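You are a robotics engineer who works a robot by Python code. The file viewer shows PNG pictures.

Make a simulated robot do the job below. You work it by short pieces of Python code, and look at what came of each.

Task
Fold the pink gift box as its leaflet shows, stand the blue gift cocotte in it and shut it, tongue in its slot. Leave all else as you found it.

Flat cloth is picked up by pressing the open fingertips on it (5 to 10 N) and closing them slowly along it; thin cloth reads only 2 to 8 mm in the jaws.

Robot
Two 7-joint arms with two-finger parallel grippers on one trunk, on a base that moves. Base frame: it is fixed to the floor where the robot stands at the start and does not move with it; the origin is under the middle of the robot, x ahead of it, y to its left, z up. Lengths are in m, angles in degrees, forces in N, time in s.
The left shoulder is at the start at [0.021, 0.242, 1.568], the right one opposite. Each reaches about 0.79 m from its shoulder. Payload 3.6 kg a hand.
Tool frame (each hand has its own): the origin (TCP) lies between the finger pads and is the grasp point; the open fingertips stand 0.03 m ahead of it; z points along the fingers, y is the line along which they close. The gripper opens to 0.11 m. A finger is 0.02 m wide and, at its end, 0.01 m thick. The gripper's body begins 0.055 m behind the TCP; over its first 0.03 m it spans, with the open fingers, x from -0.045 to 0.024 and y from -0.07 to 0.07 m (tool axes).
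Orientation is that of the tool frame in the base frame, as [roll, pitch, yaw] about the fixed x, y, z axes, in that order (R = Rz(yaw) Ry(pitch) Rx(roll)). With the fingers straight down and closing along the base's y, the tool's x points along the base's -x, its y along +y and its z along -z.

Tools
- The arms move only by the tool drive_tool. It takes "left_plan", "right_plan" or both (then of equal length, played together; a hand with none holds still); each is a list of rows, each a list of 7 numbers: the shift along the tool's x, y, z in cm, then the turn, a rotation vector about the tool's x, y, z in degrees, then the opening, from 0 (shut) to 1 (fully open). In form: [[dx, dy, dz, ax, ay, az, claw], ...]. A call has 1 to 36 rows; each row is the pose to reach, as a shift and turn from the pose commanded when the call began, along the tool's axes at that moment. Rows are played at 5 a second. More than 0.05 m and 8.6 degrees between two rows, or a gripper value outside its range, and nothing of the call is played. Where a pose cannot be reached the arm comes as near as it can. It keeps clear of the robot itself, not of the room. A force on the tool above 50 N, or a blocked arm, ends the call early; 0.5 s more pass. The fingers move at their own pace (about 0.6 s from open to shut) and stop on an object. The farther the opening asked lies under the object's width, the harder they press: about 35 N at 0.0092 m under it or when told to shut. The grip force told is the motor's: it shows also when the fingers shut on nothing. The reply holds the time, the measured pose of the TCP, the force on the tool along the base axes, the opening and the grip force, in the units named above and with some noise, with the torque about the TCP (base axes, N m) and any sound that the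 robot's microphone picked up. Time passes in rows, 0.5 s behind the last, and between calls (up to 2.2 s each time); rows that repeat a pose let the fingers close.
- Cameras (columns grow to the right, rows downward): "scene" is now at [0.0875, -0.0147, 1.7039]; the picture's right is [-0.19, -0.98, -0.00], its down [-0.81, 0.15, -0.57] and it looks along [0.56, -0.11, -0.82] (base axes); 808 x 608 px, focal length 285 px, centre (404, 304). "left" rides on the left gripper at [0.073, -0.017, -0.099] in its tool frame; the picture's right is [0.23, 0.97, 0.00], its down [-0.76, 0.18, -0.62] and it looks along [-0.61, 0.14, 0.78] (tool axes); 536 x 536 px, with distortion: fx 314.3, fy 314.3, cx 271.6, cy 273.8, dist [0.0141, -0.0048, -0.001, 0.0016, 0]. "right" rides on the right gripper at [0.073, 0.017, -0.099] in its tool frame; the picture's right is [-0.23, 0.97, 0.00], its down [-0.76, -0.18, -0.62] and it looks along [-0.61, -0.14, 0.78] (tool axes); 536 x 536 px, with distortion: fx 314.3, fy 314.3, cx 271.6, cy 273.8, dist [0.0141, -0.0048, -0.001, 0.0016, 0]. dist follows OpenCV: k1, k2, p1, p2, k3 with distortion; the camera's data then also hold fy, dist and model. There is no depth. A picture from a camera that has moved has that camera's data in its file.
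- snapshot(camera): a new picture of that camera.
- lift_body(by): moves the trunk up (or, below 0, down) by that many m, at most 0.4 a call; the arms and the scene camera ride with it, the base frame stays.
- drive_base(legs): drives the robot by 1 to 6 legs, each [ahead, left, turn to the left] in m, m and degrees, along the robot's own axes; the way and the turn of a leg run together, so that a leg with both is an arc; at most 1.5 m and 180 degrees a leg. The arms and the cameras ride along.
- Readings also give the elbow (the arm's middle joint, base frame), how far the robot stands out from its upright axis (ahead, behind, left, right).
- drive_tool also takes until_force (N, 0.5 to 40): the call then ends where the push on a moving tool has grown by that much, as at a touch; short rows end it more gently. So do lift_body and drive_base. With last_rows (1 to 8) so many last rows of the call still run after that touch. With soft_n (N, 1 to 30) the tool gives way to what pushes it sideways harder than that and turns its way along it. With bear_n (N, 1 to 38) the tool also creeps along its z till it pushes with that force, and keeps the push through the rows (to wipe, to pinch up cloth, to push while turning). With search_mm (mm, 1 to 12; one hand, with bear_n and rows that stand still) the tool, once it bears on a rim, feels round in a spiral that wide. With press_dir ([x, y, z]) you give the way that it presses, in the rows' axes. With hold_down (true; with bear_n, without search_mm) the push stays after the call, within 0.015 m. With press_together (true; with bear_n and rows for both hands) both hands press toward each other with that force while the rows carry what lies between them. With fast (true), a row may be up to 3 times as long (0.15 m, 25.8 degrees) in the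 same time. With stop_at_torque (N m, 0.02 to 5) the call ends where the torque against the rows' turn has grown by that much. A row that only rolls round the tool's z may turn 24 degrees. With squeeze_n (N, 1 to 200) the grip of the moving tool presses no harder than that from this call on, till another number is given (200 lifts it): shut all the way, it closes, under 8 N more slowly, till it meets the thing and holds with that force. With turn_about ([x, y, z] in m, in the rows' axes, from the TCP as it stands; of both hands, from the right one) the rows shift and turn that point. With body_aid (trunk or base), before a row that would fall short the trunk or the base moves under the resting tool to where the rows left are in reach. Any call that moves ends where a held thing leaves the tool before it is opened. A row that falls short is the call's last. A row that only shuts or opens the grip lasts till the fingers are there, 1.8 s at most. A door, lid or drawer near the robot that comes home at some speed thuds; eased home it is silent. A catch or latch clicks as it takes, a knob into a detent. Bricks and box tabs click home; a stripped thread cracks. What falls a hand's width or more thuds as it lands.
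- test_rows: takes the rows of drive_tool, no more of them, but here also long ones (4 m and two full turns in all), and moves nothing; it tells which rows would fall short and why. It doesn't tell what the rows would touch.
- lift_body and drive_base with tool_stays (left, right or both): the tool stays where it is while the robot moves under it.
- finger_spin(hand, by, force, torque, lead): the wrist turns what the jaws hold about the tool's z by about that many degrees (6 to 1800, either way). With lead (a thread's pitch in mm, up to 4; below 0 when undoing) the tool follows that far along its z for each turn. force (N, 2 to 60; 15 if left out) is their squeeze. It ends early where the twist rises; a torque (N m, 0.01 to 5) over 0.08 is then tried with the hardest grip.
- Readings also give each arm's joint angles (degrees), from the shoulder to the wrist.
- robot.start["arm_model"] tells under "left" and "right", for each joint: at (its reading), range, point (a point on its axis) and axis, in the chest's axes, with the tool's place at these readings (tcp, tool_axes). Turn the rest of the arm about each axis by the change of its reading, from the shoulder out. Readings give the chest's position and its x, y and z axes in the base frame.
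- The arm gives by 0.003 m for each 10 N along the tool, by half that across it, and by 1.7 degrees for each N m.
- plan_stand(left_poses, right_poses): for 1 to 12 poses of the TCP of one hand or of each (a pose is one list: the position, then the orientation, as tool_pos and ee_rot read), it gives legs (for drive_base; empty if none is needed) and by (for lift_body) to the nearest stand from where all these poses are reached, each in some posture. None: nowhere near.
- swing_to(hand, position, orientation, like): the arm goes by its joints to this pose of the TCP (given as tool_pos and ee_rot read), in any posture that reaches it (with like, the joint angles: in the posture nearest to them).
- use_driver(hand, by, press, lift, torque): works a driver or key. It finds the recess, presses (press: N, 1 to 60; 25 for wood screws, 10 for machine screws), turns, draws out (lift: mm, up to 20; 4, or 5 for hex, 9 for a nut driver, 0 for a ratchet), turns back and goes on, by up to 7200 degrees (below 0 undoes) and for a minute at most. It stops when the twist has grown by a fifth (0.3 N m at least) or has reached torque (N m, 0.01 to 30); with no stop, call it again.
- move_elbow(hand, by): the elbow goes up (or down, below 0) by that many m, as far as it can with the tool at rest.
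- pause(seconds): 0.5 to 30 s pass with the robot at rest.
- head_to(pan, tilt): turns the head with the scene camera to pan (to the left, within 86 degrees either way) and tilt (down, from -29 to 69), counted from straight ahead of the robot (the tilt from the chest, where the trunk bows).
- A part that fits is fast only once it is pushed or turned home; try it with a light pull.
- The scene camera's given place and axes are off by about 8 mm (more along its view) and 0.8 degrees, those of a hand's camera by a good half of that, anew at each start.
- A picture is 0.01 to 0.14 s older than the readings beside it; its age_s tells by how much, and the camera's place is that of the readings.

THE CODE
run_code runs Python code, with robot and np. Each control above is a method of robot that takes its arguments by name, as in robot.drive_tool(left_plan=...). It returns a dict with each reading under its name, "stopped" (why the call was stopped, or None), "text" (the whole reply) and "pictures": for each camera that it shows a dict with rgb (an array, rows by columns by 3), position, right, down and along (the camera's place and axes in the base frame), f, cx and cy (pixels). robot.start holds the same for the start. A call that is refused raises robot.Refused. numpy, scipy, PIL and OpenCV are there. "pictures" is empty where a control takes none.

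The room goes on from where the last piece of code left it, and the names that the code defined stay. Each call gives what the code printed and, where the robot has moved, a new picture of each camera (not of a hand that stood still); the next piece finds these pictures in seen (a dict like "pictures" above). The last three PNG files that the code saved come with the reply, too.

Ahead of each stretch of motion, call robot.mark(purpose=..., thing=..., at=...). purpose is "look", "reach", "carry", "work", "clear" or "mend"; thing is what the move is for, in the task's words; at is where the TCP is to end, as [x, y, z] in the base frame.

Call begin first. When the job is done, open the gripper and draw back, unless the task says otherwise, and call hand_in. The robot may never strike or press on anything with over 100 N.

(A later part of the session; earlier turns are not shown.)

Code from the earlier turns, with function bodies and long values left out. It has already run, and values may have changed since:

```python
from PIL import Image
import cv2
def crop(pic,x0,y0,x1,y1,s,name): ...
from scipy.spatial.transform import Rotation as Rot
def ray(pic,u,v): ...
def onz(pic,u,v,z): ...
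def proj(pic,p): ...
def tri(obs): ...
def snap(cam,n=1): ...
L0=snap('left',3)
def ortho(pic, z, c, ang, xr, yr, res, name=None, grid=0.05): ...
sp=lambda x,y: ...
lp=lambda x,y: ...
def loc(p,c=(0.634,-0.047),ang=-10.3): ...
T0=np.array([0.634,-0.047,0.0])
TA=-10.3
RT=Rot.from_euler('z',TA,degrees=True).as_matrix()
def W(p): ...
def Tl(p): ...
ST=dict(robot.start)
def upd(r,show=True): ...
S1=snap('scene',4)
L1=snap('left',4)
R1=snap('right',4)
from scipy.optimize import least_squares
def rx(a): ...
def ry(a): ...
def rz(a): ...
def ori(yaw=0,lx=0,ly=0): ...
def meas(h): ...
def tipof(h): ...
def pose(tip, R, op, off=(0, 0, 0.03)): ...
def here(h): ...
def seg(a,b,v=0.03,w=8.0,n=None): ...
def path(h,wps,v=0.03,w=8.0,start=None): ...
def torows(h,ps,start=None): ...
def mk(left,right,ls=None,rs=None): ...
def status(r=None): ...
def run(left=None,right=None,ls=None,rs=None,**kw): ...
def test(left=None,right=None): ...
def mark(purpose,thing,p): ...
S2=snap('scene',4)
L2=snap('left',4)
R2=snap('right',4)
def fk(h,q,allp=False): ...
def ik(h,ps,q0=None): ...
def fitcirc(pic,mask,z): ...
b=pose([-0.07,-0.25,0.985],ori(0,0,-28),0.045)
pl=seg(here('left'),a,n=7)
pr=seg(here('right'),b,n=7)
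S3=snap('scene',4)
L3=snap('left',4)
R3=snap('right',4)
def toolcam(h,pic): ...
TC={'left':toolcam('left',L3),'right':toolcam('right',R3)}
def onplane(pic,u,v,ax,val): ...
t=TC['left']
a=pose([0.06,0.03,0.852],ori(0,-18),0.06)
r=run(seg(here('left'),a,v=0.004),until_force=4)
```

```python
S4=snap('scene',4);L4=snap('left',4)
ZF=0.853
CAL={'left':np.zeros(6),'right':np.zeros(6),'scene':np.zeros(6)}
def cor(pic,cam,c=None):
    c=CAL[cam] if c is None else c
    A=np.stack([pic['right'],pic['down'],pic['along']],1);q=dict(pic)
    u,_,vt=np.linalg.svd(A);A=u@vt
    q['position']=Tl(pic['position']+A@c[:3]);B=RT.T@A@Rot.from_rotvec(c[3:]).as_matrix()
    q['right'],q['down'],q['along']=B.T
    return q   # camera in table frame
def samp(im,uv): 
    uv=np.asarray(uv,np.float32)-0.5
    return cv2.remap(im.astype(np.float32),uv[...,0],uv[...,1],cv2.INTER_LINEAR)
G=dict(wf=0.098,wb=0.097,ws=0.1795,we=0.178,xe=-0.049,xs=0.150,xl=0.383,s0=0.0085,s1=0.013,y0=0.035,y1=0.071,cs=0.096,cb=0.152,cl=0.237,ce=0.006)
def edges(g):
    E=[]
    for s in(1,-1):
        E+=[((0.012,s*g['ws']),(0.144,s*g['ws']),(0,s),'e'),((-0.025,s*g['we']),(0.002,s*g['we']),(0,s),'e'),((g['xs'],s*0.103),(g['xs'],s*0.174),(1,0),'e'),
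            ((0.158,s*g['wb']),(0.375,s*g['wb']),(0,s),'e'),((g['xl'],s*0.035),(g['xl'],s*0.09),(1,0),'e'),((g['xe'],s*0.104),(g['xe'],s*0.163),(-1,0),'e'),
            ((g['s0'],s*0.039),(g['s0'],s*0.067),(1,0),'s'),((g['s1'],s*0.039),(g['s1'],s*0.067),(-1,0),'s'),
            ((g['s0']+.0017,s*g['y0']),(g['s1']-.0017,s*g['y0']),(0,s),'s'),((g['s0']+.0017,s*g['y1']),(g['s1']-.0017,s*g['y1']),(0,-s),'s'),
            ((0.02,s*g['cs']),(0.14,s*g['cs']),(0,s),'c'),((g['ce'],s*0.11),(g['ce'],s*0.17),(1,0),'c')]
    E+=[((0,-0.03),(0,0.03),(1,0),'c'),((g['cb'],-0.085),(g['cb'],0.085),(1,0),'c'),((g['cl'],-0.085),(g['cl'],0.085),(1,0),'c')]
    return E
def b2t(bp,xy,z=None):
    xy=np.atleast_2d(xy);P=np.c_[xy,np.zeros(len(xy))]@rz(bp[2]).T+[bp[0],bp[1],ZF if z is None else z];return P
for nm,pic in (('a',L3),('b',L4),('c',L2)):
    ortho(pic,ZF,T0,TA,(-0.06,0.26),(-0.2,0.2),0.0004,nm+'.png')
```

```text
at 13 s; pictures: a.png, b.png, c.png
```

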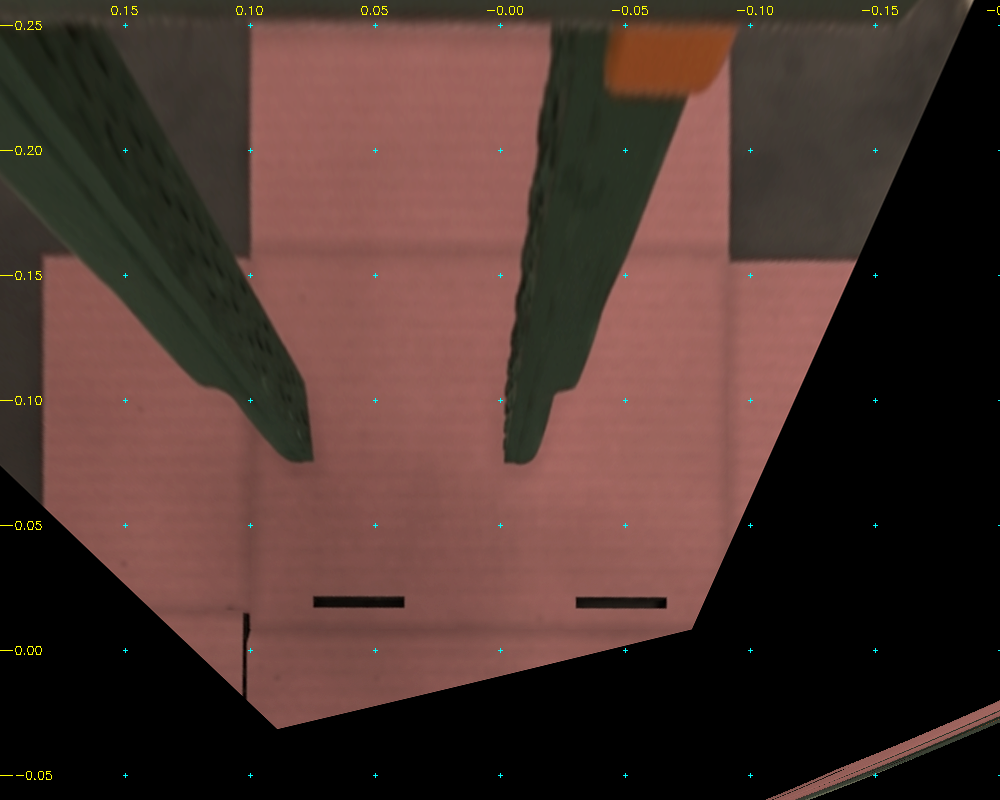

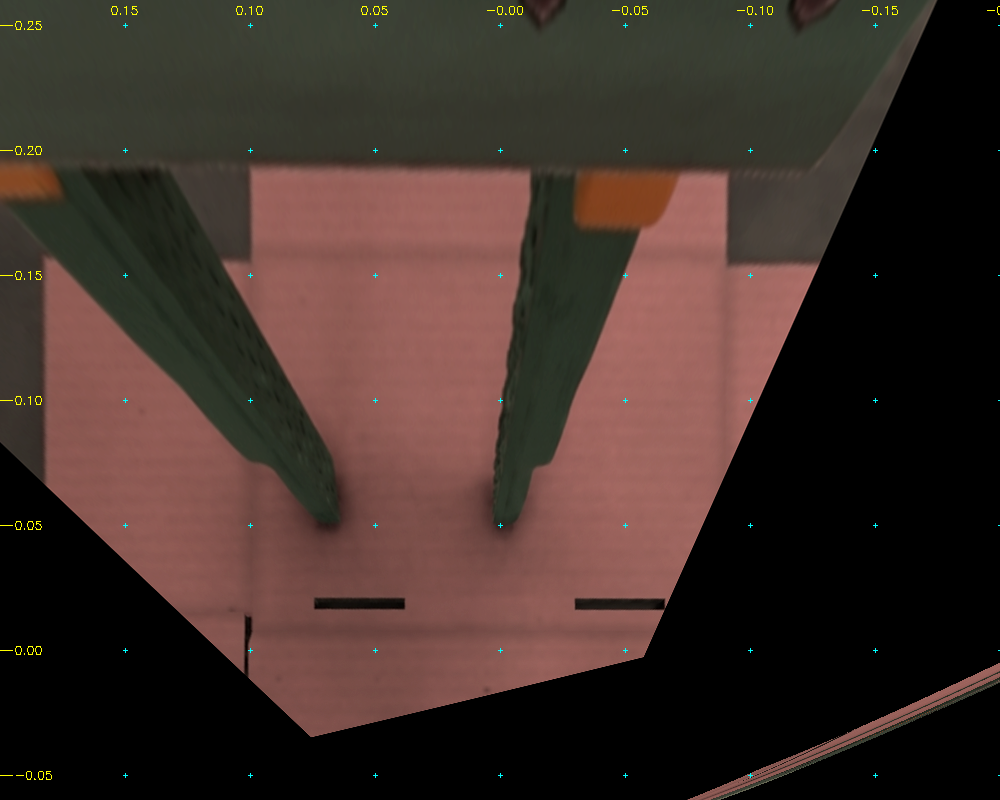

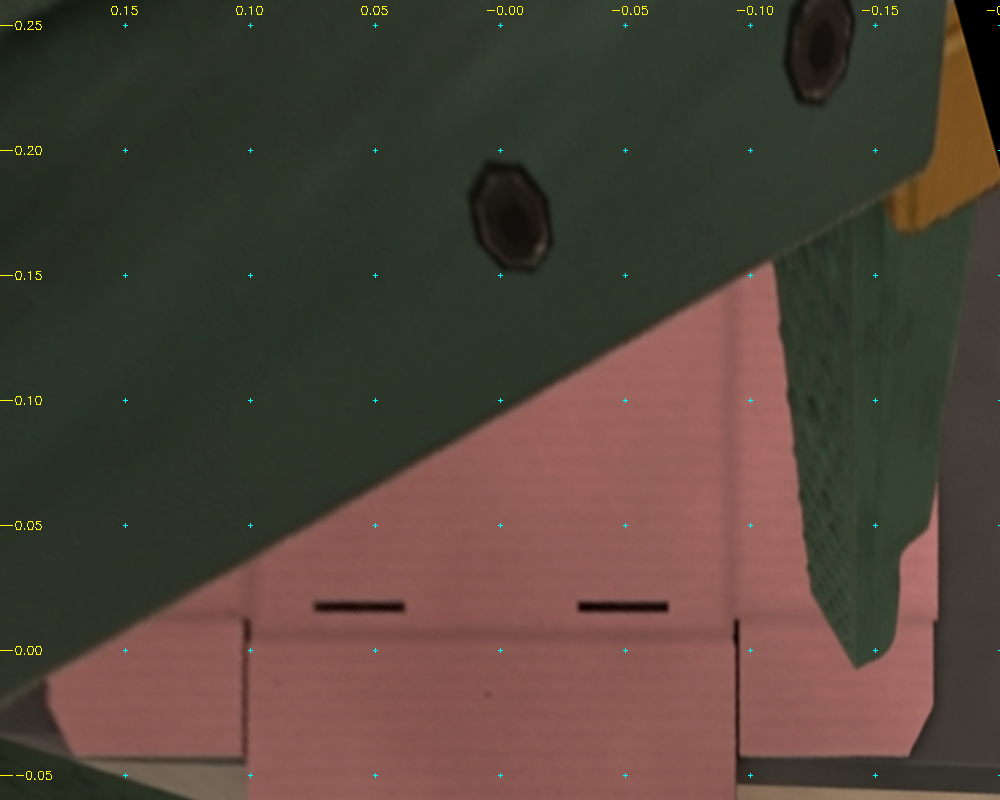

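```python
def rays(pic,uv):
    uv=np.asarray(uv,float)
    if 'dist' in pic:
        K=np.array([[pic['f'],0,pic['cx']],[0,pic['fy'],pic['cy']],[0,0,1]]);xy=cv2.undistortPoints(uv[:,None,:],K,np.array(pic['dist']))[:,0]
    else: xy=(uv-[pic['cx'],pic['cy']])/pic['f']
    return xy[:,:1]*pic['right']+xy[:,1:]*pic['down']+pic['along']
def detect(pic,cam,bp,g,win):
    q=cor(pic,cam);im=pic['rgb'].astype(np.float32);H,Wd=im.shape[:2];out=[]
    green=(im[...,1]>im[...,0]*1.16+2)
    green=cv2.dilate(green.astype(np.uint8),np.ones((5,5)))
    for ei,(a,b,n,kind) in enumerate(edges(g)):
        if cam=='scene' and kind=='s': continue
        a,b,n=map(np.array,(a,b,n));N=max(2,int(np.linalg.norm(b-a)/0.006))
        w=min(win,0.003) if kind=='s' else win
        ts=np.linspace(-w,w,61)
        for s in np.linspace(0,1,N):
            P=b2t(bp,(a+(b-a)*s)+ts[:,None]*n)
            if ((P-q['position'])@q['along']).min()<0.03: continue
            uv=proj(q,P)
            if uv.min()<3 or uv[:,0].max()>Wd-3 or uv[:,1].max()>H-3: continue
            if samp(green,uv[None])[0].max()>0: continue
            c=samp(im,uv[None])[0];r=c[:,0];pk=lambda c:c[0]>c[1]*1.28 and c[2]>c[1]*0.85
            if kind=='c':
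                if not(pk(c[0]) and pk(c[-1])): continue
                d=np.linspace(r[:5].mean(),r[-5:].mean(),61)-r
                if d.max()<4: continue
                d=np.clip(d-d.max()*0.4,0,None);k=(d*np.arange(61)).sum()/d.sum()
            else:
                if not pk(c[0]) or (kind=='e' and pk(c[-1])): continue
                if kind=='s' and np.linalg.norm(uv[0]-uv[-1])<7: continue
                lo=r[-4:].mean() if kind=='e' else r.min()
                if r[:4].mean()-lo<30: continue
                m=(r[:4].mean()+lo)/2;i=np.argmax(r<m)
                if i<1: continue
                k=i-1+(r[i-1]-m)/(r[i-1]-r[i])
            out.append((ei,np.interp(k,np.arange(61),uv[:,0]),np.interp(k,np.arange(61),uv[:,1])))
    return np.array(out)
def resid(pic,cam,c,bp,g,ob):
    q=cor(pic,cam,c);d=rays(q,ob[:,1:]);s=(ZF-q['position'][2])/d[:,2];P=q['position']+d*s[:,None]
    B=((P-[bp[0],bp[1],0])@rz(bp[2]))[:,:2];E=edges(g);A=np.array([e[0] for e in E])[ob[:,0].astype(int)];Nn=np.array([e[2] for e in E])[ob[:,0].astype(int)]
    return ((B-A)*Nn).sum(1)/s*pic['f']
G.update(wb=0.096,ws=0.179,we=0.1775,cs=0.0955,xs=0.149,s0=0.009,y0=0.034,y1=0.070)
BP=np.array([0.007,0.002,0.0])
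views=[(L1,'left'),(L2,'left'),(L3,'left'),(L4,'left'),(R1,'right'),(R2,'right'),(R3,'right'),(S1,'scene'),(S2,'scene'),(S3,'scene')]
FO={'left':[((90+1019/4,170+221/4),(0.01,0.03,0.03)),((90+963/4,170+350/4),(-0.01,0.03,0.03)),((360+202/6,220+96/6),(0.01,0.055,0.03)),((360+97/6,220+283/6),(-0.01,0.055,0.03)),((90+490/4,170+103/4),(0.01,-0.03,0.03)),((90+323/5,170+66/5),(0.01,-0.055,0.03)),((90+323/5,170+262/5),(-0.01,-0.055,0.03))],
    'right':[((340+284/5,120+257/5),(0.01,0.055,0.03)),((340+282/5,120+462/5),(-0.01,0.055,0.03)),((151,224.5),(0.01,-0.055,0.03)),((168,255.5),(-0.01,-0.055,0.03))]}
def tcor(h,c=None):
    c=CAL[h] if c is None else c
    t=TC[h];A=np.stack([t['right'],t['down'],t['along']],1);q=dict(t);q['position']=t['position']+A@c[:3]
    q['right'],q['down'],q['along']=(A@Rot.from_rotvec(c[3:]).as_matrix()).T;return q
keys=list(G);keys.remove('wf');cams=['left','right','scene']
for it,wins in enumerate([(0.008,0.02),(0.005,0.01),(0.005,0.008)]):
    obs=[detect(p,c,BP,G,wins[c=='scene']) for p,c in views]
    g0=np.array([G[k] for k in keys])
    def f(x,parts=False):
        C={c:x[6*i:6*i+6] for i,c in enumerate(cams)};bp=x[18:21];g=dict(G,**dict(zip(keys,x[21:21+len(keys)])));dv=x[21+len(keys):].reshape(-1,6)
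        rs=[resid(p,c,C[c]+dv[i],bp,g,o) for i,((p,c),o) in enumerate(zip(views,obs))]
        fo=[(proj(tcor(h,C[h]),[b for a,b in FO[h]])-np.array([a for a,b in FO[h]])).ravel() for h in FO]
        if parts: return rs,fo
        return np.concatenate([r/0.5 for r in rs]+[r/0.7 for r in fo]+[x[:18]/np.tile([.005]*3+[.009]*3,3),(x[21:21+len(keys)]-g0)/0.005,(dv/([.0003]*3+[.001]*3)).ravel()])
    x0=np.r_[np.concatenate([CAL[c] for c in cams]),BP,g0,np.zeros(6*len(views))]
    s=least_squares(f,x0,loss='soft_l1',f_scale=2,x_scale=np.r_[[.001]*20,0.1,[.001]*(len(x0)-21)],max_nfev=25);x=s.x
    for i,c in enumerate(cams): CAL[c]=x[6*i:6*i+6].copy()
    BP=x[18:21].copy();G.update(dict(zip(keys,x[21:])))
    rs,fo=f(x,True);print([len(o) for o in obs],[round(float(np.median(abs(r))),2) for r in rs])
print(CAL,BP,{k:round(float(v),4) for k,v in G.items()},fo,x[21+len(keys):].reshape(-1,6))
def orthoT(pic,cam,z,xr,yr,res,name,bp=(0,0,0),grid=0.02): return ortho(cor(pic,cam),z,bp[:2],bp[2],xr,yr,res,name,grid)
orthoT(L1,'left',ZF,(-0.19,0.04),(-0.2,0.2),0.0003,'a.png',BP)
orthoT(S3,'scene',ZF,(0.2,0.45),(-0.2,0.2),0.0004,'b.png',BP);
```

```text
[178, 61, 143, 97, 52, 12, 32, 180, 217, 215] [0.21, 0.21, 0.45, 0.22, 0.18, 0.14, 0.24, 0.19, 0.24, 0.17]
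[177, 64, 131, 102, 55, 13, 32, 196, 233, 226] [0.11, 0.14, 0.15, 0.26, 0.2, 0.12, 0.13, 0.12, 0.1, 0.1]
[181, 62, 131, 102, 55, 12, 31, 199, 234, 226] [0.16, 0.09, 0.15, 0.3, 0.19, 0.18, 0.24, 0.11, 0.11, 0.09]
{'left': array([-0.0025, -0.0004, -0.001 ,  0.0014,  0.0009, -0.0038]), 'right': array([ 0.0016,  0.0056,  0.0043,  0.0072, -0.0071, -0.0017]), 'scene': array([-0.01  , -0.0037,  0.0048,  0.0112,  0.0092,  0.0014])} [0.0075 0.0013 0.137 ] {'wf': 0.098, 'wb': 0.0963, 'ws': 0.1791, 'we': 0.1772, 'xe': -0.0488, 'xs': 0.1491, 'xl': 0.3854, 's0': 0.0089, 's1': 0.0133, 'y0': 0.0345, 'y1': 0.071, 'cs': 0.0962, 'cb': 0.1526, 'cl': 0.2386, 'ce': 0.0072} [array([-0.9929, -1.4074, -1.8272,  0.4084, -0.3975, -1.4634, -1.1786, -0.0806,  2.4955, -0.0253,  1.7995, -0.4158,  1.397 ,  0.7469]), array([-0.4733, -1.6556, -0.5554,  0.4708, -0.2091, -0.9532,  1.2168,  2.464 ])] [[ 0.      0.      0.0011 -0.0004  0.0002 -0.0003]
 [-0.0002 -0.     -0.0003 -0.0006 -0.0008  0.0007]
 [ 0.      0.0001 -0.0006 -0.0001  0.0004 -0.0004]
 [-0.0001  0.0006 -0.0006  0.0003  0.0001  0.    ]
 [-0.0002 -0.     -0.      0.0001 -0.0009  0.0001]
 [ 0.0001 -0.     -0.      0.0001  0.0004  0.    ]
 [ 0.0003  0.0002 -0.     -0.0002  0.0005  0.0002]
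 [-0.      0.      0.     -0.0003 -0.0001  0.0001]
 [-0.     -0.     -0.      0.0001 -0.     -0.0002]
 [ 0.     -0.     -0.      0.0003  0.0002  0.0001]]
at 13 s; pictures: a.png, b.png
```

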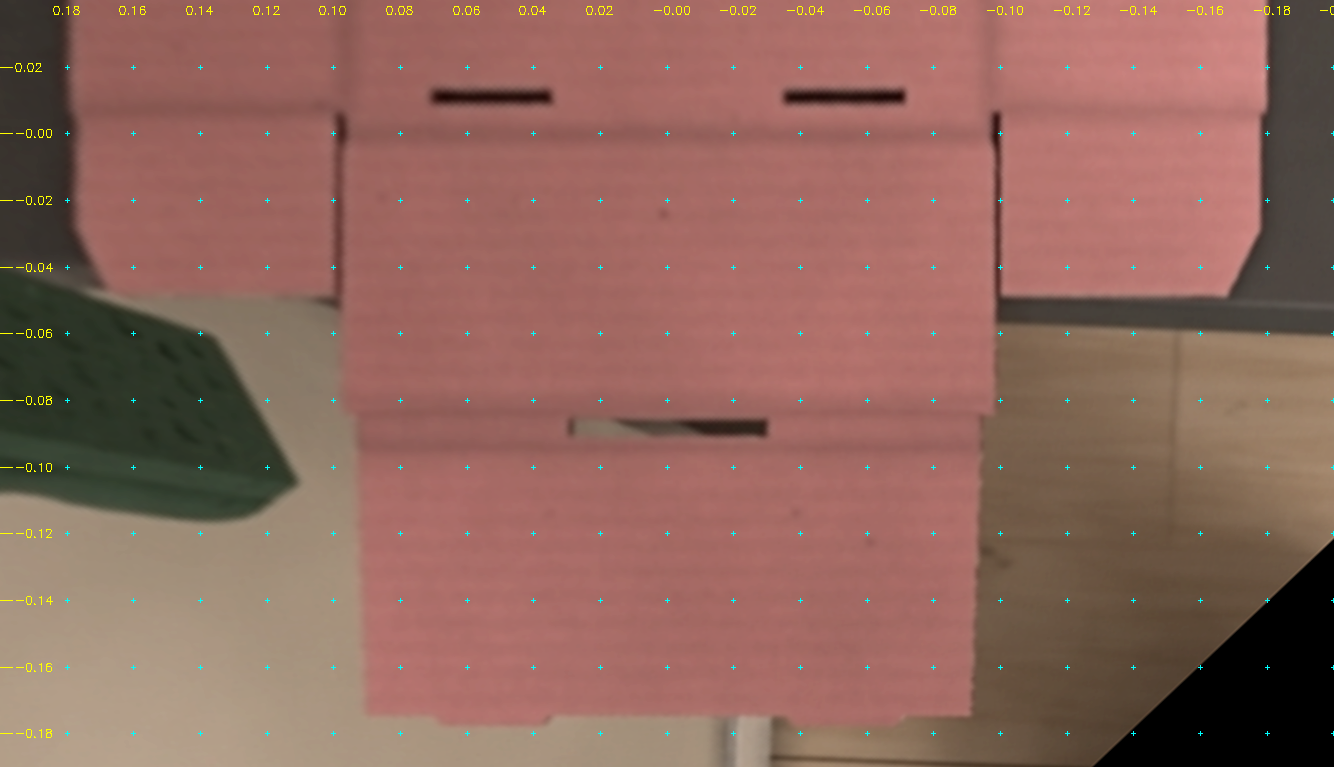

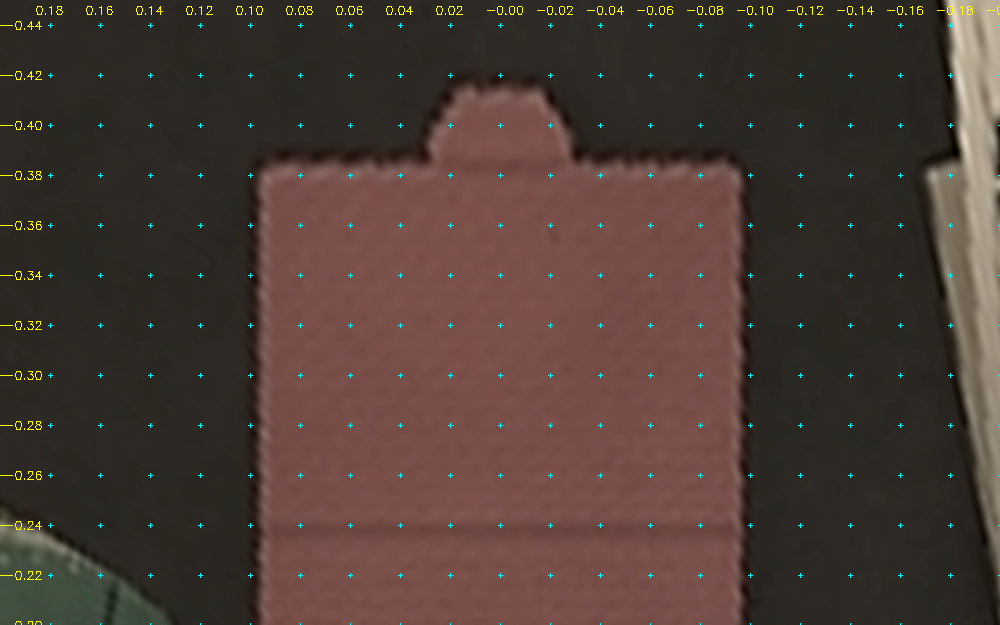

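```python
def pdir(h,d=(0,0,-1)): return [float(x) for x in meas(h)[1].T@np.array(d,float)]
def fitbp(vs,bp,g=None,use=None):
    bp=np.array(bp,float)
    for win in (0.012,0.005,0.004):
        obs=[detect(p,c,bp,G,max(win,0.008) if c=='scene' else win) for p,c in vs]
        if use is not None: obs=[o[np.isin(o[:,0],use)] if len(o) else o for o in obs]
        f=lambda x:np.concatenate([resid(p,c,CAL[c],x,G,o) for (p,c),o in zip(vs,obs) if len(o)])
        s=least_squares(f,bp,loss='soft_l1',x_scale=[.001,.001,.3]);bp=s.x
    print('bp',bp,[len(o) for o in obs],np.median(abs(s.fun)));return bp
p,R,c=here('left');a=(p+[-0.04,-0.04,-0.002],R,c)
mark('work','pink gift box',a)
r=run([(p+[0,0,-0.002],R,c)]+seg((p+[0,0,-0.002],R,c),a,n=8),bear_n=14,press_dir=pdir('left'),hold_down=True)
S5=snap('scene',2);L5=snap('left',2);R5=snap('right',2)
BP=fitbp([(S5,'scene'),(L5,'left'),(R5,'right')],BP+[-0.04,-0.04,0])
orthoT(R5,'right',0.85,(-0.12,0.05),(-0.3,-0.05),0.0003,'a.png');
```

```text
t 14.8 stopped: None {'left_still pressing with': 14, "left joints allow a turn about the tool's z of": [230.0, -40.0]}
  left tip [ 0.0227 -0.0065  0.8554] z [ 0.32  0.   -0.95] F [ 1.7  3.8 13.6] M [-0.1  -0.1   0.11] op 0.0597 0.0 elb [-0.33  0.01  1.04] q [ 28.  -0. -36.  80.  42. -98.  36.]
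  right tip [-0.0704 -0.2504  0.88  ] z [-0.    0.46 -0.89] F [-0.5  0.4  0.8] M [-0.02  0.01  0.04] op 0.0449 0.2 elb [-0.09 -0.64  1.1 ] q [  8.  50. -49. 129.  54. -73. 110.]
bp [-0.0257 -0.0332  1.4268] [219, 106, 48] 0.3048240822341392
at 15 s; pictures: scene, left, a.png
```

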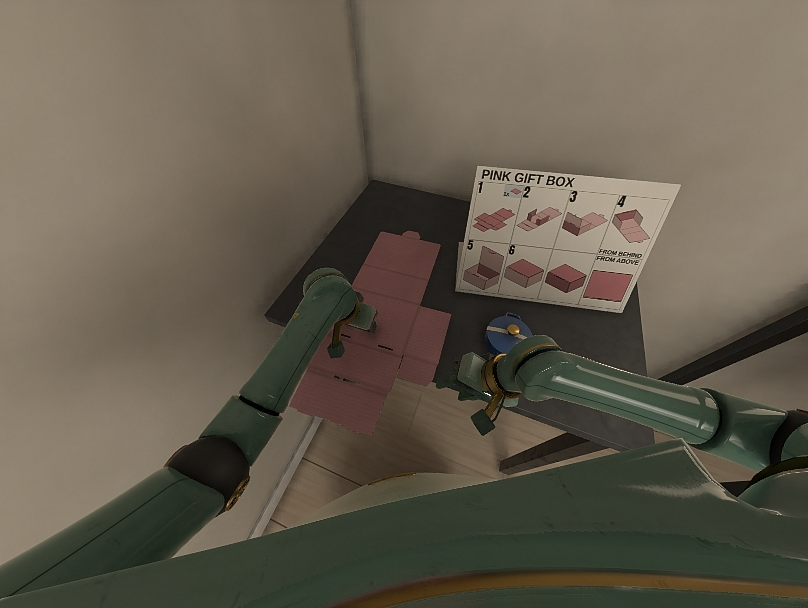

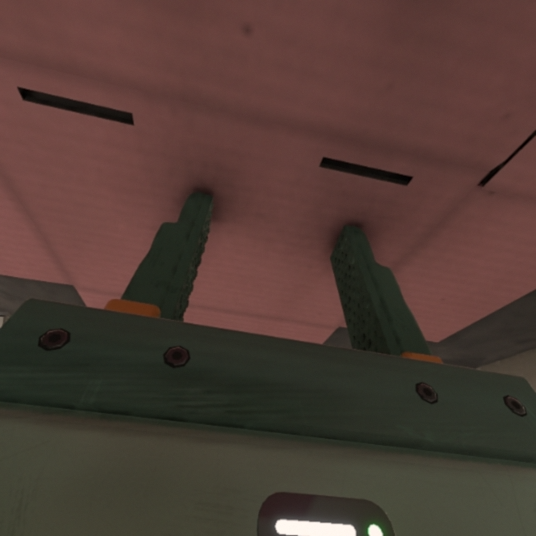

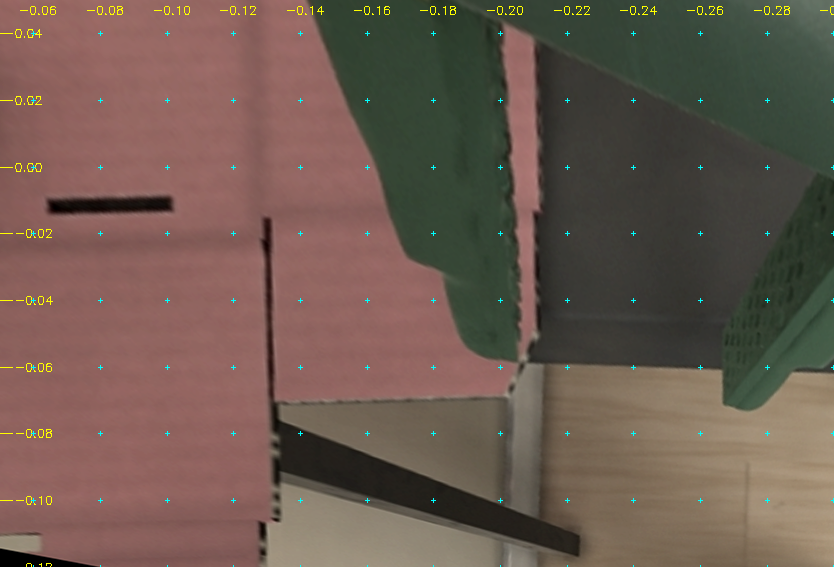

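```python
from scipy.spatial import cKDTree
def boxpts(lo,hi,d=0.005):
    ax=[np.linspace(l,h,max(2,int(np.ceil((h-l)/d))+1)) for l,h in zip(lo,hi)]
    P=np.stack(np.meshgrid(*ax,indexing='ij'),-1);m=np.zeros(P.shape[:3],bool);m[[0,-1]]=1;m[:,[0,-1]]=1;m[:,:,[0,-1]]=1
    return P[m]
def cylpts(a,b,r,d=0.008):
    a,b=np.array(a,float),np.array(b,float);u=(b-a)/np.linalg.norm(b-a);e=np.cross(u,[0.3,0.5,0.81]);e/=np.linalg.norm(e);f=np.cross(u,e)
    th=np.linspace(0,2*np.pi,int(2*np.pi*r/d)+1)[:,None];ring=r*(np.cos(th)*e+np.sin(th)*f)
    return np.concatenate([a+(b-a)*t+ring for t in np.linspace(0,1,int(np.linalg.norm(b-a)/d)+2)])
def handparts(h,op):
    o=op/2;P={}
    for s,n in((1,'f+'),(-1,'f-')):
        P[n]=np.r_[boxpts((-.01,o,0.002),(.01,o+.009,.03),.002),boxpts((-.01,o,-.043),(.01,o+.014,.002),.003),boxpts((-.012,o,-.055),(.012,o+.017,-.043),.004)]*[1,s,1]
    P['body']=boxpts((-.045,-.06,-.10),(.024,.06,-.055))
    P['wrist']=np.r_[cylpts((0,0,-.1),(0,0,-.145),.04),cylpts((0,0,-.145),(0,0,-.235),.052)]
    t=TC[h];A=np.stack([t['right'],t['down'],t['along']],1)
    P['cam']=np.r_[boxpts((-.016,-.016,-.024),(.016,.016,0))@A.T+t['position'],cylpts(t['position']-A[:,2]*0.02,(0.03,0,-0.125),0.007)]
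    return P
def handT(h,ps): return {k:v@ps[1].T+ps[0] for k,v in handparts(h,ps[2]*0.11).items()}
ANG=dict(sR=0,eR=0,sL=0,eL=0,f=0,r1=0,r2=0,b=0,l=0,t=0)
ZH=ZF-0.0015
def panels(ang,bp=None,pitch=0):
    bp=BP if bp is None else bp
    R0=rz(bp[2])@ry(-pitch);o=np.array([bp[0],bp[1],ZH]);out={}
    def add(n,R,p,poly): out[n]=(R,p,np.array(poly,float))
    add('floor',R0,o,[(0,-.0962),(.1526,-.0962),(.1526,.0962),(0,.0962)])
    for s,k in((1,'L'),(-1,'R')):
        R=R0@rx(s*ang['s'+k]);p=o+R0@[0.0066,s*.0962,0];add('s'+k,R,p,[(0,0),(.1425,0),(.1425,s*.083),(0,s*.083)])
        add('e'+k,R@ry(ang['e'+k]),p,[(0,s*.004),(-.0555,s*.004),(-.0555,s*.072),(-.0355,s*.081),(0,s*.081)])
    R=R0@ry(ang['f']);add('f',R,o,[(0,-.0975),(-.083,-.0975),(-.083,.0975),(0,.0975)])
    p=o+R@[-.083,0,0];R=R@ry(ang['r1']);add('rim',R,p,[(0,-.0935),(-.011,-.0935),(-.011,.0935),(0,.0935)]);add('slot',R,p,[(-.003,-.03),(-.008,-.03),(-.008,.03),(-.003,.03)])
    p=p+R@[-.011,0,0];R=R@ry(ang['r2']);add('in',R,p,[(0,-.093),(-.0803,-.0905),(-.0803,.0905),(0,.093)])
    p=o+R0@[.1526,0,0];R=R0@ry(-ang['b']);add('b',R,p,[(0,-.0963),(.086,-.0963),(.086,.0963),(0,.0963)])
    p=p+R@[.086,0,0];R=R@ry(-ang['l']);add('l',R,p,[(0,-.0963),(.147,-.0963),(.147,.0963),(0,.0963)])
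    p=p+R@[.147,0,0];R=R@ry(-ang['t']);add('t',R,p,[(0,-.028),(.01,-.028),(.029,-.016),(.029,.016),(.01,.028),(0,.028)])
    return out
def panelpts(ang,bp=None,pitch=0,d=0.003):
    out={}
    for n,(R,p,poly) in panels(ang,bp,pitch).items():
        if n=='slot': continue
        lo,hi=poly.min(0),poly.max(0);Q=boxpts((*lo,0),(*hi,0),d)[::2];out[n]=Q@R.T+p
    return out
def near(A,B,lim=0.015):
    o=[]
    for kb,b in B.items():
        t=cKDTree(b)
        for ka,a in A.items():
            d=t.query(a,distance_upper_bound=lim)[0].min()
            if d<lim:o.append((round(d*1000),ka,kb))
    return ' '.join('%s/%s:%d'%(a,b,d) for d,a,b in sorted(o))
def overlay(pic,cam,name,ang=None,box=None,s=4,pts=None,bp=None,pitch=0,gain=1.4,only=None):
    q=cor(pic,cam);H,Wd=pic['rgb'].shape[:2];x0,y0,x1,y1=box or (0,0,Wd,H)
    im=np.array(Image.fromarray(pic['rgb'][y0:y1,x0:x1]).resize((int((x1-x0)*s),int((y1-y0)*s)),Image.LANCZOS));im=np.clip(im*float(gain),0,255).astype(np.uint8)
    def dots(P,col):
        d=(P-q['position']);z=d@q['along'];P=P[z>0.45*np.linalg.norm(d,axis=1)]
        if len(P)<2: return
        for u,v in (proj(q,P)-[x0,y0])*s:
            if 0<=u<im.shape[1] and 0<=v<im.shape[0]: im[int(v),int(u)]=col
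    if ang is not None:
        for n,(R,p,poly) in panels(ang,bp,pitch).items():
            if only and n not in only: continue
            P=np.c_[poly,np.zeros(len(poly))]@R.T+p
            for a,b in zip(P,np.roll(P,-1,0)): dots(np.linspace(a,b,int(np.linalg.norm(b-a)/0.001)+2),(0,255,255))
    if pts is not None: dots(pts,(255,255,0))
    Image.fromarray(im).save(name)
allp=np.concatenate([v for h in('left','right') for v in handT(h,here(h)).values()])
overlay(S5,'scene','a.png',ANG,(250,210,590,450),4,allp)
```

```text
at 15 s; pictures: a.png
```

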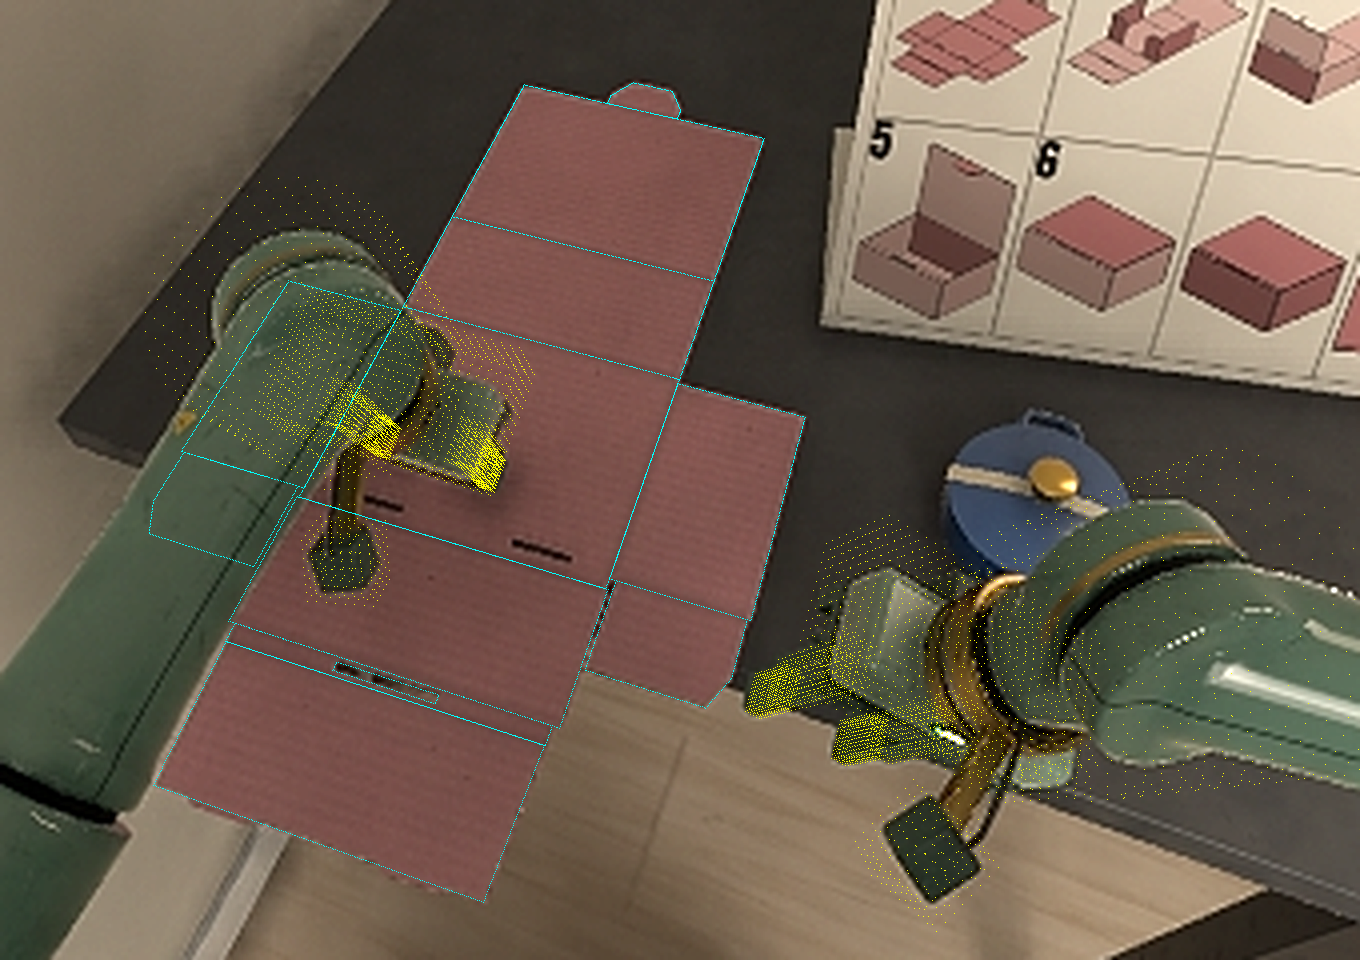

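```python
def B(p): return rz(BP[2])@np.array(p,float)+[BP[0],BP[1],ZH]     # box frame (z from the hinge plane) -> table frame
def Bi(p): return rz(BP[2]).T@(np.array(p,float)-[BP[0],BP[1],ZH])
def bpose(tip,R,op,off=(0,0,0.03)): return pose(B(tip),rz(BP[2])@R,op,off)
def side_pose(s,th,x,lean,op,d,lx=0):
    t=np.radians(th);u=np.array([0,s*np.cos(t),np.sin(t)]);n=np.array([0,s*np.sin(t),-np.cos(t)]);h=np.array([x,s*0.0962,0])
    R=ori(0,lx,s*lean);zt=ori(0,0,s*lean)[:,2]
    tip=h+0.081*u+0.0015*n+d*(zt if th<90-lean else -u)
    return bpose(tip,R,op,(0,s*op/2,0.03))
ENV={'table':np.r_[boxpts((-0.043,-0.62,0.85),(0.3,0.0,0.85),0.004),boxpts((-0.043,-0.62,0.82),(-0.043,0.0,0.85),0.004),boxpts((-0.036,0.0,0.85),(0.3,0.225,0.85),0.004),boxpts((-0.036,0.0,0.82),(-0.036,0.225,0.85),0.004)],
     'wall':boxpts((-0.6,0.265,0.8),(0.5,0.265,1.4),0.01),
     'coc':np.r_[cylpts((0.088,-0.349,0.85),(0.088,-0.349,0.905),0.049,0.005),cylpts((0.088,-0.349,0.9),(0.088,-0.349,0.93),0.013,0.005),boxpts((0.02,-0.372,0.88),(0.156,-0.328,0.9))]}
qs=cor(S3,'scene');q1=cor(S1,'scene')
lf=[onz(qs,456,291,0.85),onz(qs,625,312,0.85),tri([(qs,477,166),(q1,456,243)])[0],tri([(qs,681,184),(q1,604,260.5)])[0]];print(np.array(lf))
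ENV['leaf']=np.array([lf[0]*(1-a)*(1-b)+lf[1]*a*(1-b)+lf[2]*(1-a)*b+lf[3]*a*b for a in np.linspace(0,1,60) for b in np.linspace(0,1,50)])
def check(h,ps,ang=None,other=None,lim=0.015,tag='',bp=None,pitch=0):
    oh='left' if h=='right' else 'right';A=handT(h,ps)
    print(tag,'|hand',near(A,handT(oh,other or here(oh)),0.03),'|env',near(A,ENV,0.02),'|box',near(A,panelpts(ang,bp,pitch),0.008) if ang is not None else '')
tab=[(-4,-0.039,0.014),(0,-0.039,0.014),(8,-0.039,0.013),(16,-0.037,0.012),(24,-0.028,0.012),(32,-0.018,0.012),(42,-0.012,0.013),(55,-0.012,0.016),(70,-0.012,0.018),(90,-0.012,0.018),(115,-0.012,0.018)]
for th,x,d in tab: check('right',side_pose(-1,th,x,35,0.045,d),dict(ANG,sR=max(th,0)),tag=th)
wp=[side_pose(-1,th,x,35,0.045,d) for th,x,d in tab]
pre=(wp[0][0]+[0,-0.018,0.012],wp[0][1],wp[0][2]);check('right',pre,ANG,tag='pre')
ps=path('right',[pre,wp[0]],v=0.015)
test(right=ps+wp[1:])
mark('reach','pink gift box: right ear',wp[0])
r=run(right=ps)
if not r['stopped']:
    mark('work','pink gift box: right wall',wp[6])
    r=run(right=path('right',wp[1:7],v=0.008))
```

```text
[[ 0.2055 -0.2028  0.85  ]
 [ 0.2827 -0.6241  0.85  ]
 [ 0.3551 -0.1745  1.1096]
 [ 0.4205 -0.5872  1.1146]]
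-4 |hand  |env f-/table:7 f+/table:12 |box f-/eR:4 f+/eR:7
0 |hand  |env f-/table:7 f+/table:17 |box f-/eR:1
8 |hand  |env f-/table:7 |box f-/eR:1
16 |hand  |env f-/table:9 |box f-/eR:2
24 |hand  |env f-/table:18 |box f-/eR:2
32 |hand  |env  |box f-/eR:2
42 |hand  |env  |box f-/eR:2
55 |hand  |env  |box f-/eR:2
70 |hand  |env  |box f-/eR:2
90 |hand f+/body:20 |env  |box f-/eR:2
115 |hand f+/body:1 f+/f-:15 body/wrist:26 f+/wrist:27 |env  |box f-/eR:2
pre |hand  |env f-/table:7 |box 
test: every row is in reach
t 16.4 stopped: None {'left_still pressing with': 14, "right joints allow a turn about the tool's z of": [110.0, -360.0]}
  left tip [ 0.0225 -0.0068  0.8552] z [ 0.32  0.   -0.95] F [ 2.5  5.7 13.2] M [-0.1  -0.1   0.11] op 0.0597 0.1 elb [-0.33  0.01  1.04] q [ 28.  -0. -36.  80.  42. -98.  36.]
  right tip [-0.0615 -0.1817  0.847 ] z [-0.02  0.58 -0.82] F [-0.4 -0.2  0.7] M [-0.02 -0.03  0.01] op 0.0449 0.0 elb [-0.1  -0.59  1.06] q [ 10.  39. -51. 115.  50. -61.  98.]
t 19.0 stopped: None {'left_still pressing with': 14, "right joints allow a turn about the tool's z of": [90.0, -360.0]}
  left tip [ 0.0224 -0.0069  0.8552] z [ 0.32  0.01 -0.95] F [ 3.1  4.  13.5] M [-0.09 -0.11  0.08] op 0.0593 0.0 elb [-0.33  0.01  1.04] q [ 28.  -0. -36.  80.  42. -98.  36.]
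  right tip [-0.0347 -0.1669  0.9071] z [-0.02  0.57 -0.82] F [-1.9 -1.2 -0.5] M [-0.01  0.03 -0.03] op 0.0452 0.9 elb [-0.06 -0.58  1.08] q [ 18.  40. -49. 121.  61. -73. 105.]
at 19 s; pictures: scene, right
```

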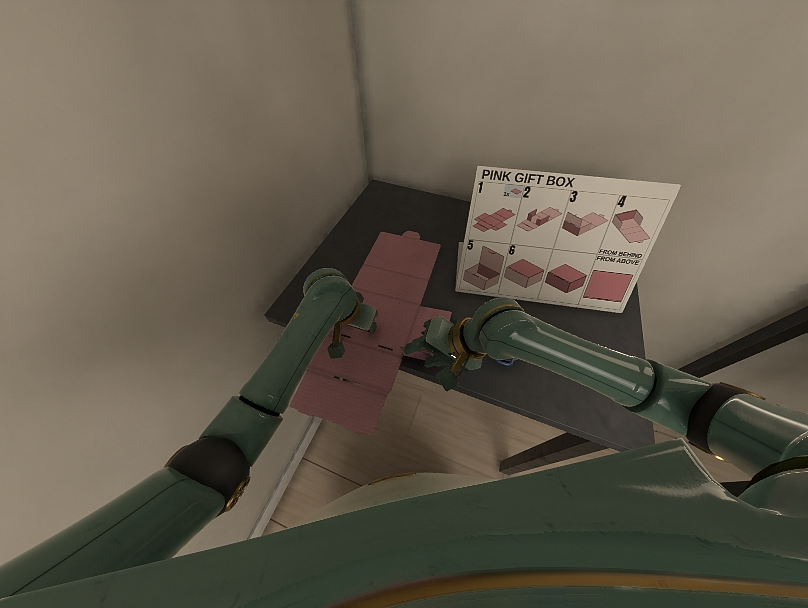

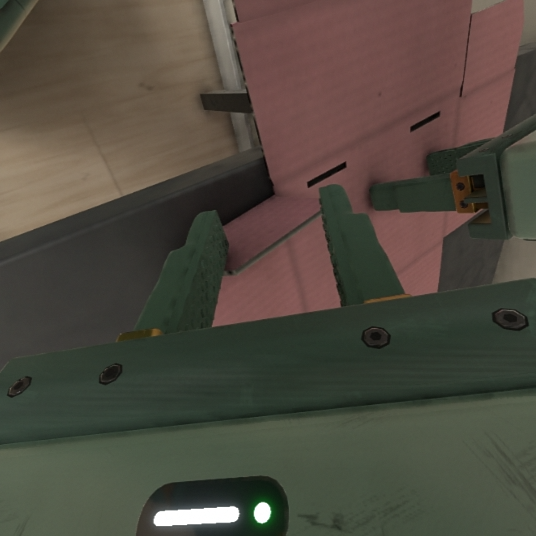

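```python
S6=snap('scene',3);R6=snap('right',3)
A=dict(ANG,sR=15,eR=65)
overlay(R6,'right','a.png',A,(150,130,400,340),5)
overlay(S6,'scene','b.png',A,(370,290,480,400),9)
```

```text
at 19 s; pictures: a.png, b.png
```

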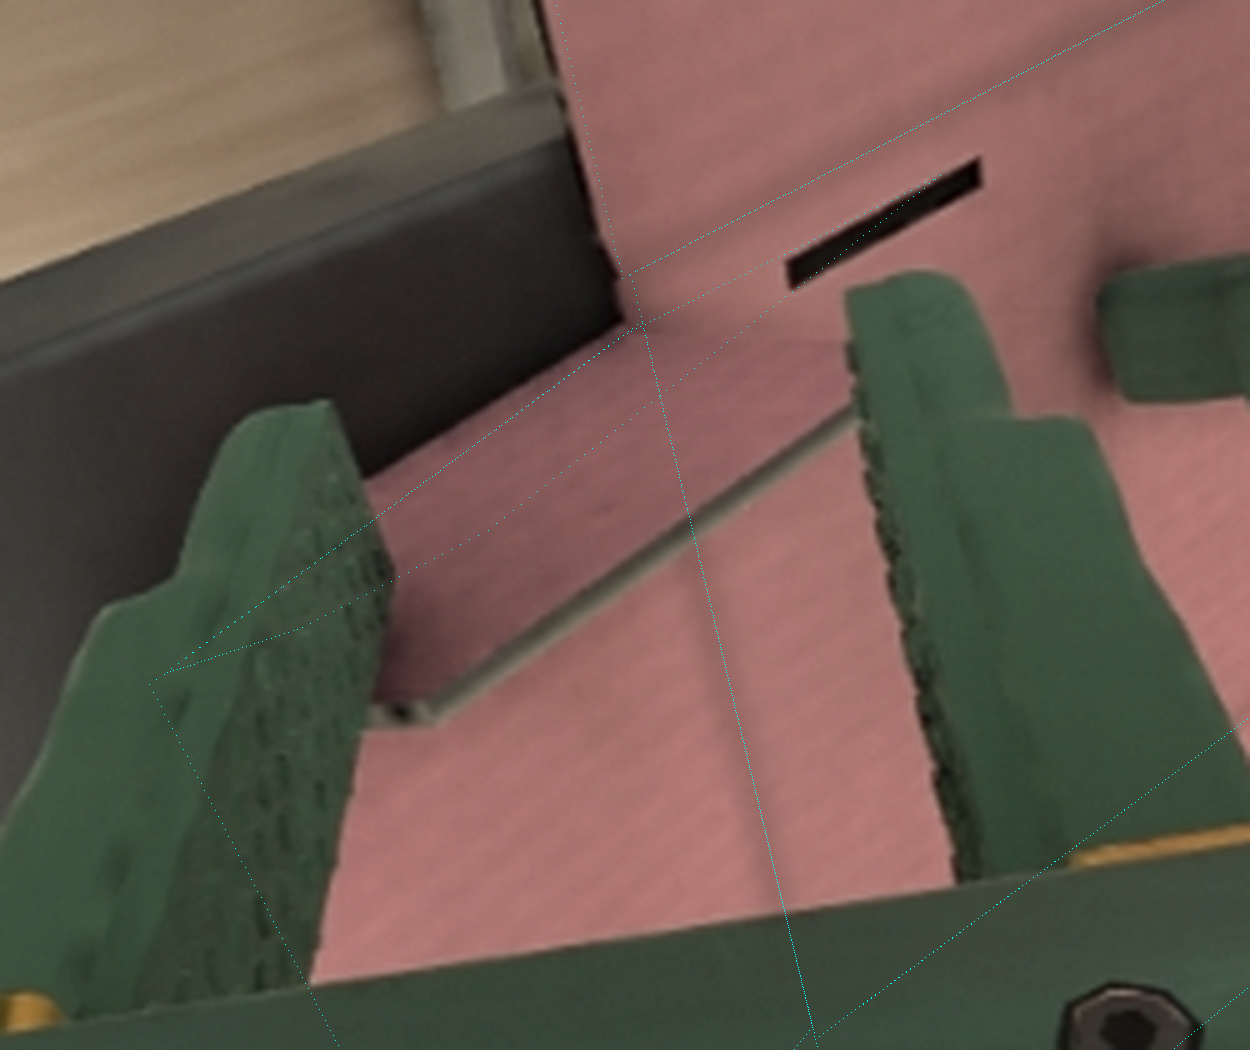

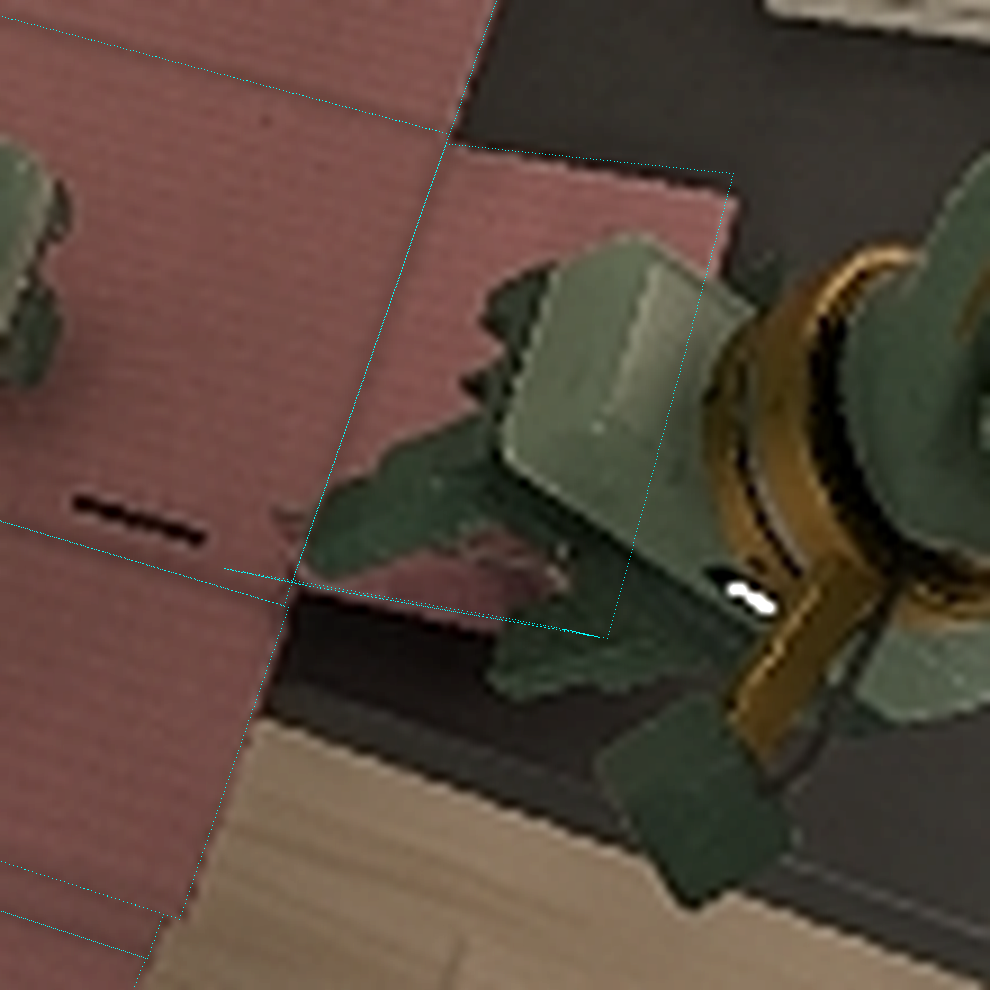

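```python
def fitang(obs,free,ang0=None,bp=None,pitch=0):
    A=dict(ang0 or ANG)
    def f(x):
        P=panels(dict(A,**dict(zip(free,x))),bp,pitch);r=[]
        for pic,cam,uv,n,xy in obs:
            R,p,_=P[n];r+=list(proj(cor(pic,cam),R@np.array([*xy,0][:3])+p)-uv)
        return np.array(r)
    s=least_squares(f,[A[k] for k in free],loss='soft_l1');A.update({k:round(float(v),1) for k,v in zip(free,s.x)});print({k:A[k] for k in free},s.fun.round(1));return A
A=fitang([(R6,'right',(236,273.2),'eR',(-.0555,-.072)),(S6,'scene',(452,312.2),'sR',(.1425,-.083)),(S6,'scene',(400.3,347.1),'eR',(-.0555,-.004))],['sR','eR'],A)
Rr=ori(0,0,-35);offR=(0,-0.0225,0.03)
p,R=meas('right');print(Bi(p+R@offR))
a=bpose([-0.019,-0.168,0.032],Rr,0.045,offR);b=bpose([-0.016,-0.184,0.016],Rr,0.045,offR)
check('right',b,A)
mark('reach','pink gift box: right wall',b)
r=run(right=path('right',[a,b],v=0.015))
S7=snap('scene',3);R7=snap('right',3)
overlay(R7,'right','a.png',A,(150,130,400,340),5)
overlay(S7,'scene','b.png',A,(370,290,480,400),9)
```

```text
{'sR': 6.5, 'eR': 82.0} [-0.  -0.1 -0.3  0.1  0.  -0.6]
[-0.0124 -0.1519  0.0427]
 |hand  |env f-/table:12 |box f+/eR:5
t 20.4 stopped: None {'left_still pressing with': 14, "right joints allow a turn about the tool's z of": [100.0, -360.0]}
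  left tip [ 0.0212 -0.0092  0.8563] z [ 0.31  0.   -0.95] F [ 2.2  2.5 15.1] M [-0.13 -0.08  0.23] op 0.0596 0.1 elb [-0.34  0.01  1.04] q [ 28.  -0. -36.  80.  42. -98.  36.]
  right tip [-0.0386 -0.1992  0.8803] z [-0.01  0.58 -0.82] F [ 0.3  0.1 -0.6] M [-0.    0.02 -0.03] op 0.0449 0.0 elb [-0.08 -0.61  1.09] q [ 12.  44. -48. 120.  57. -65. 100.]
at 20 s; pictures: scene, right, a.png, b.png
```

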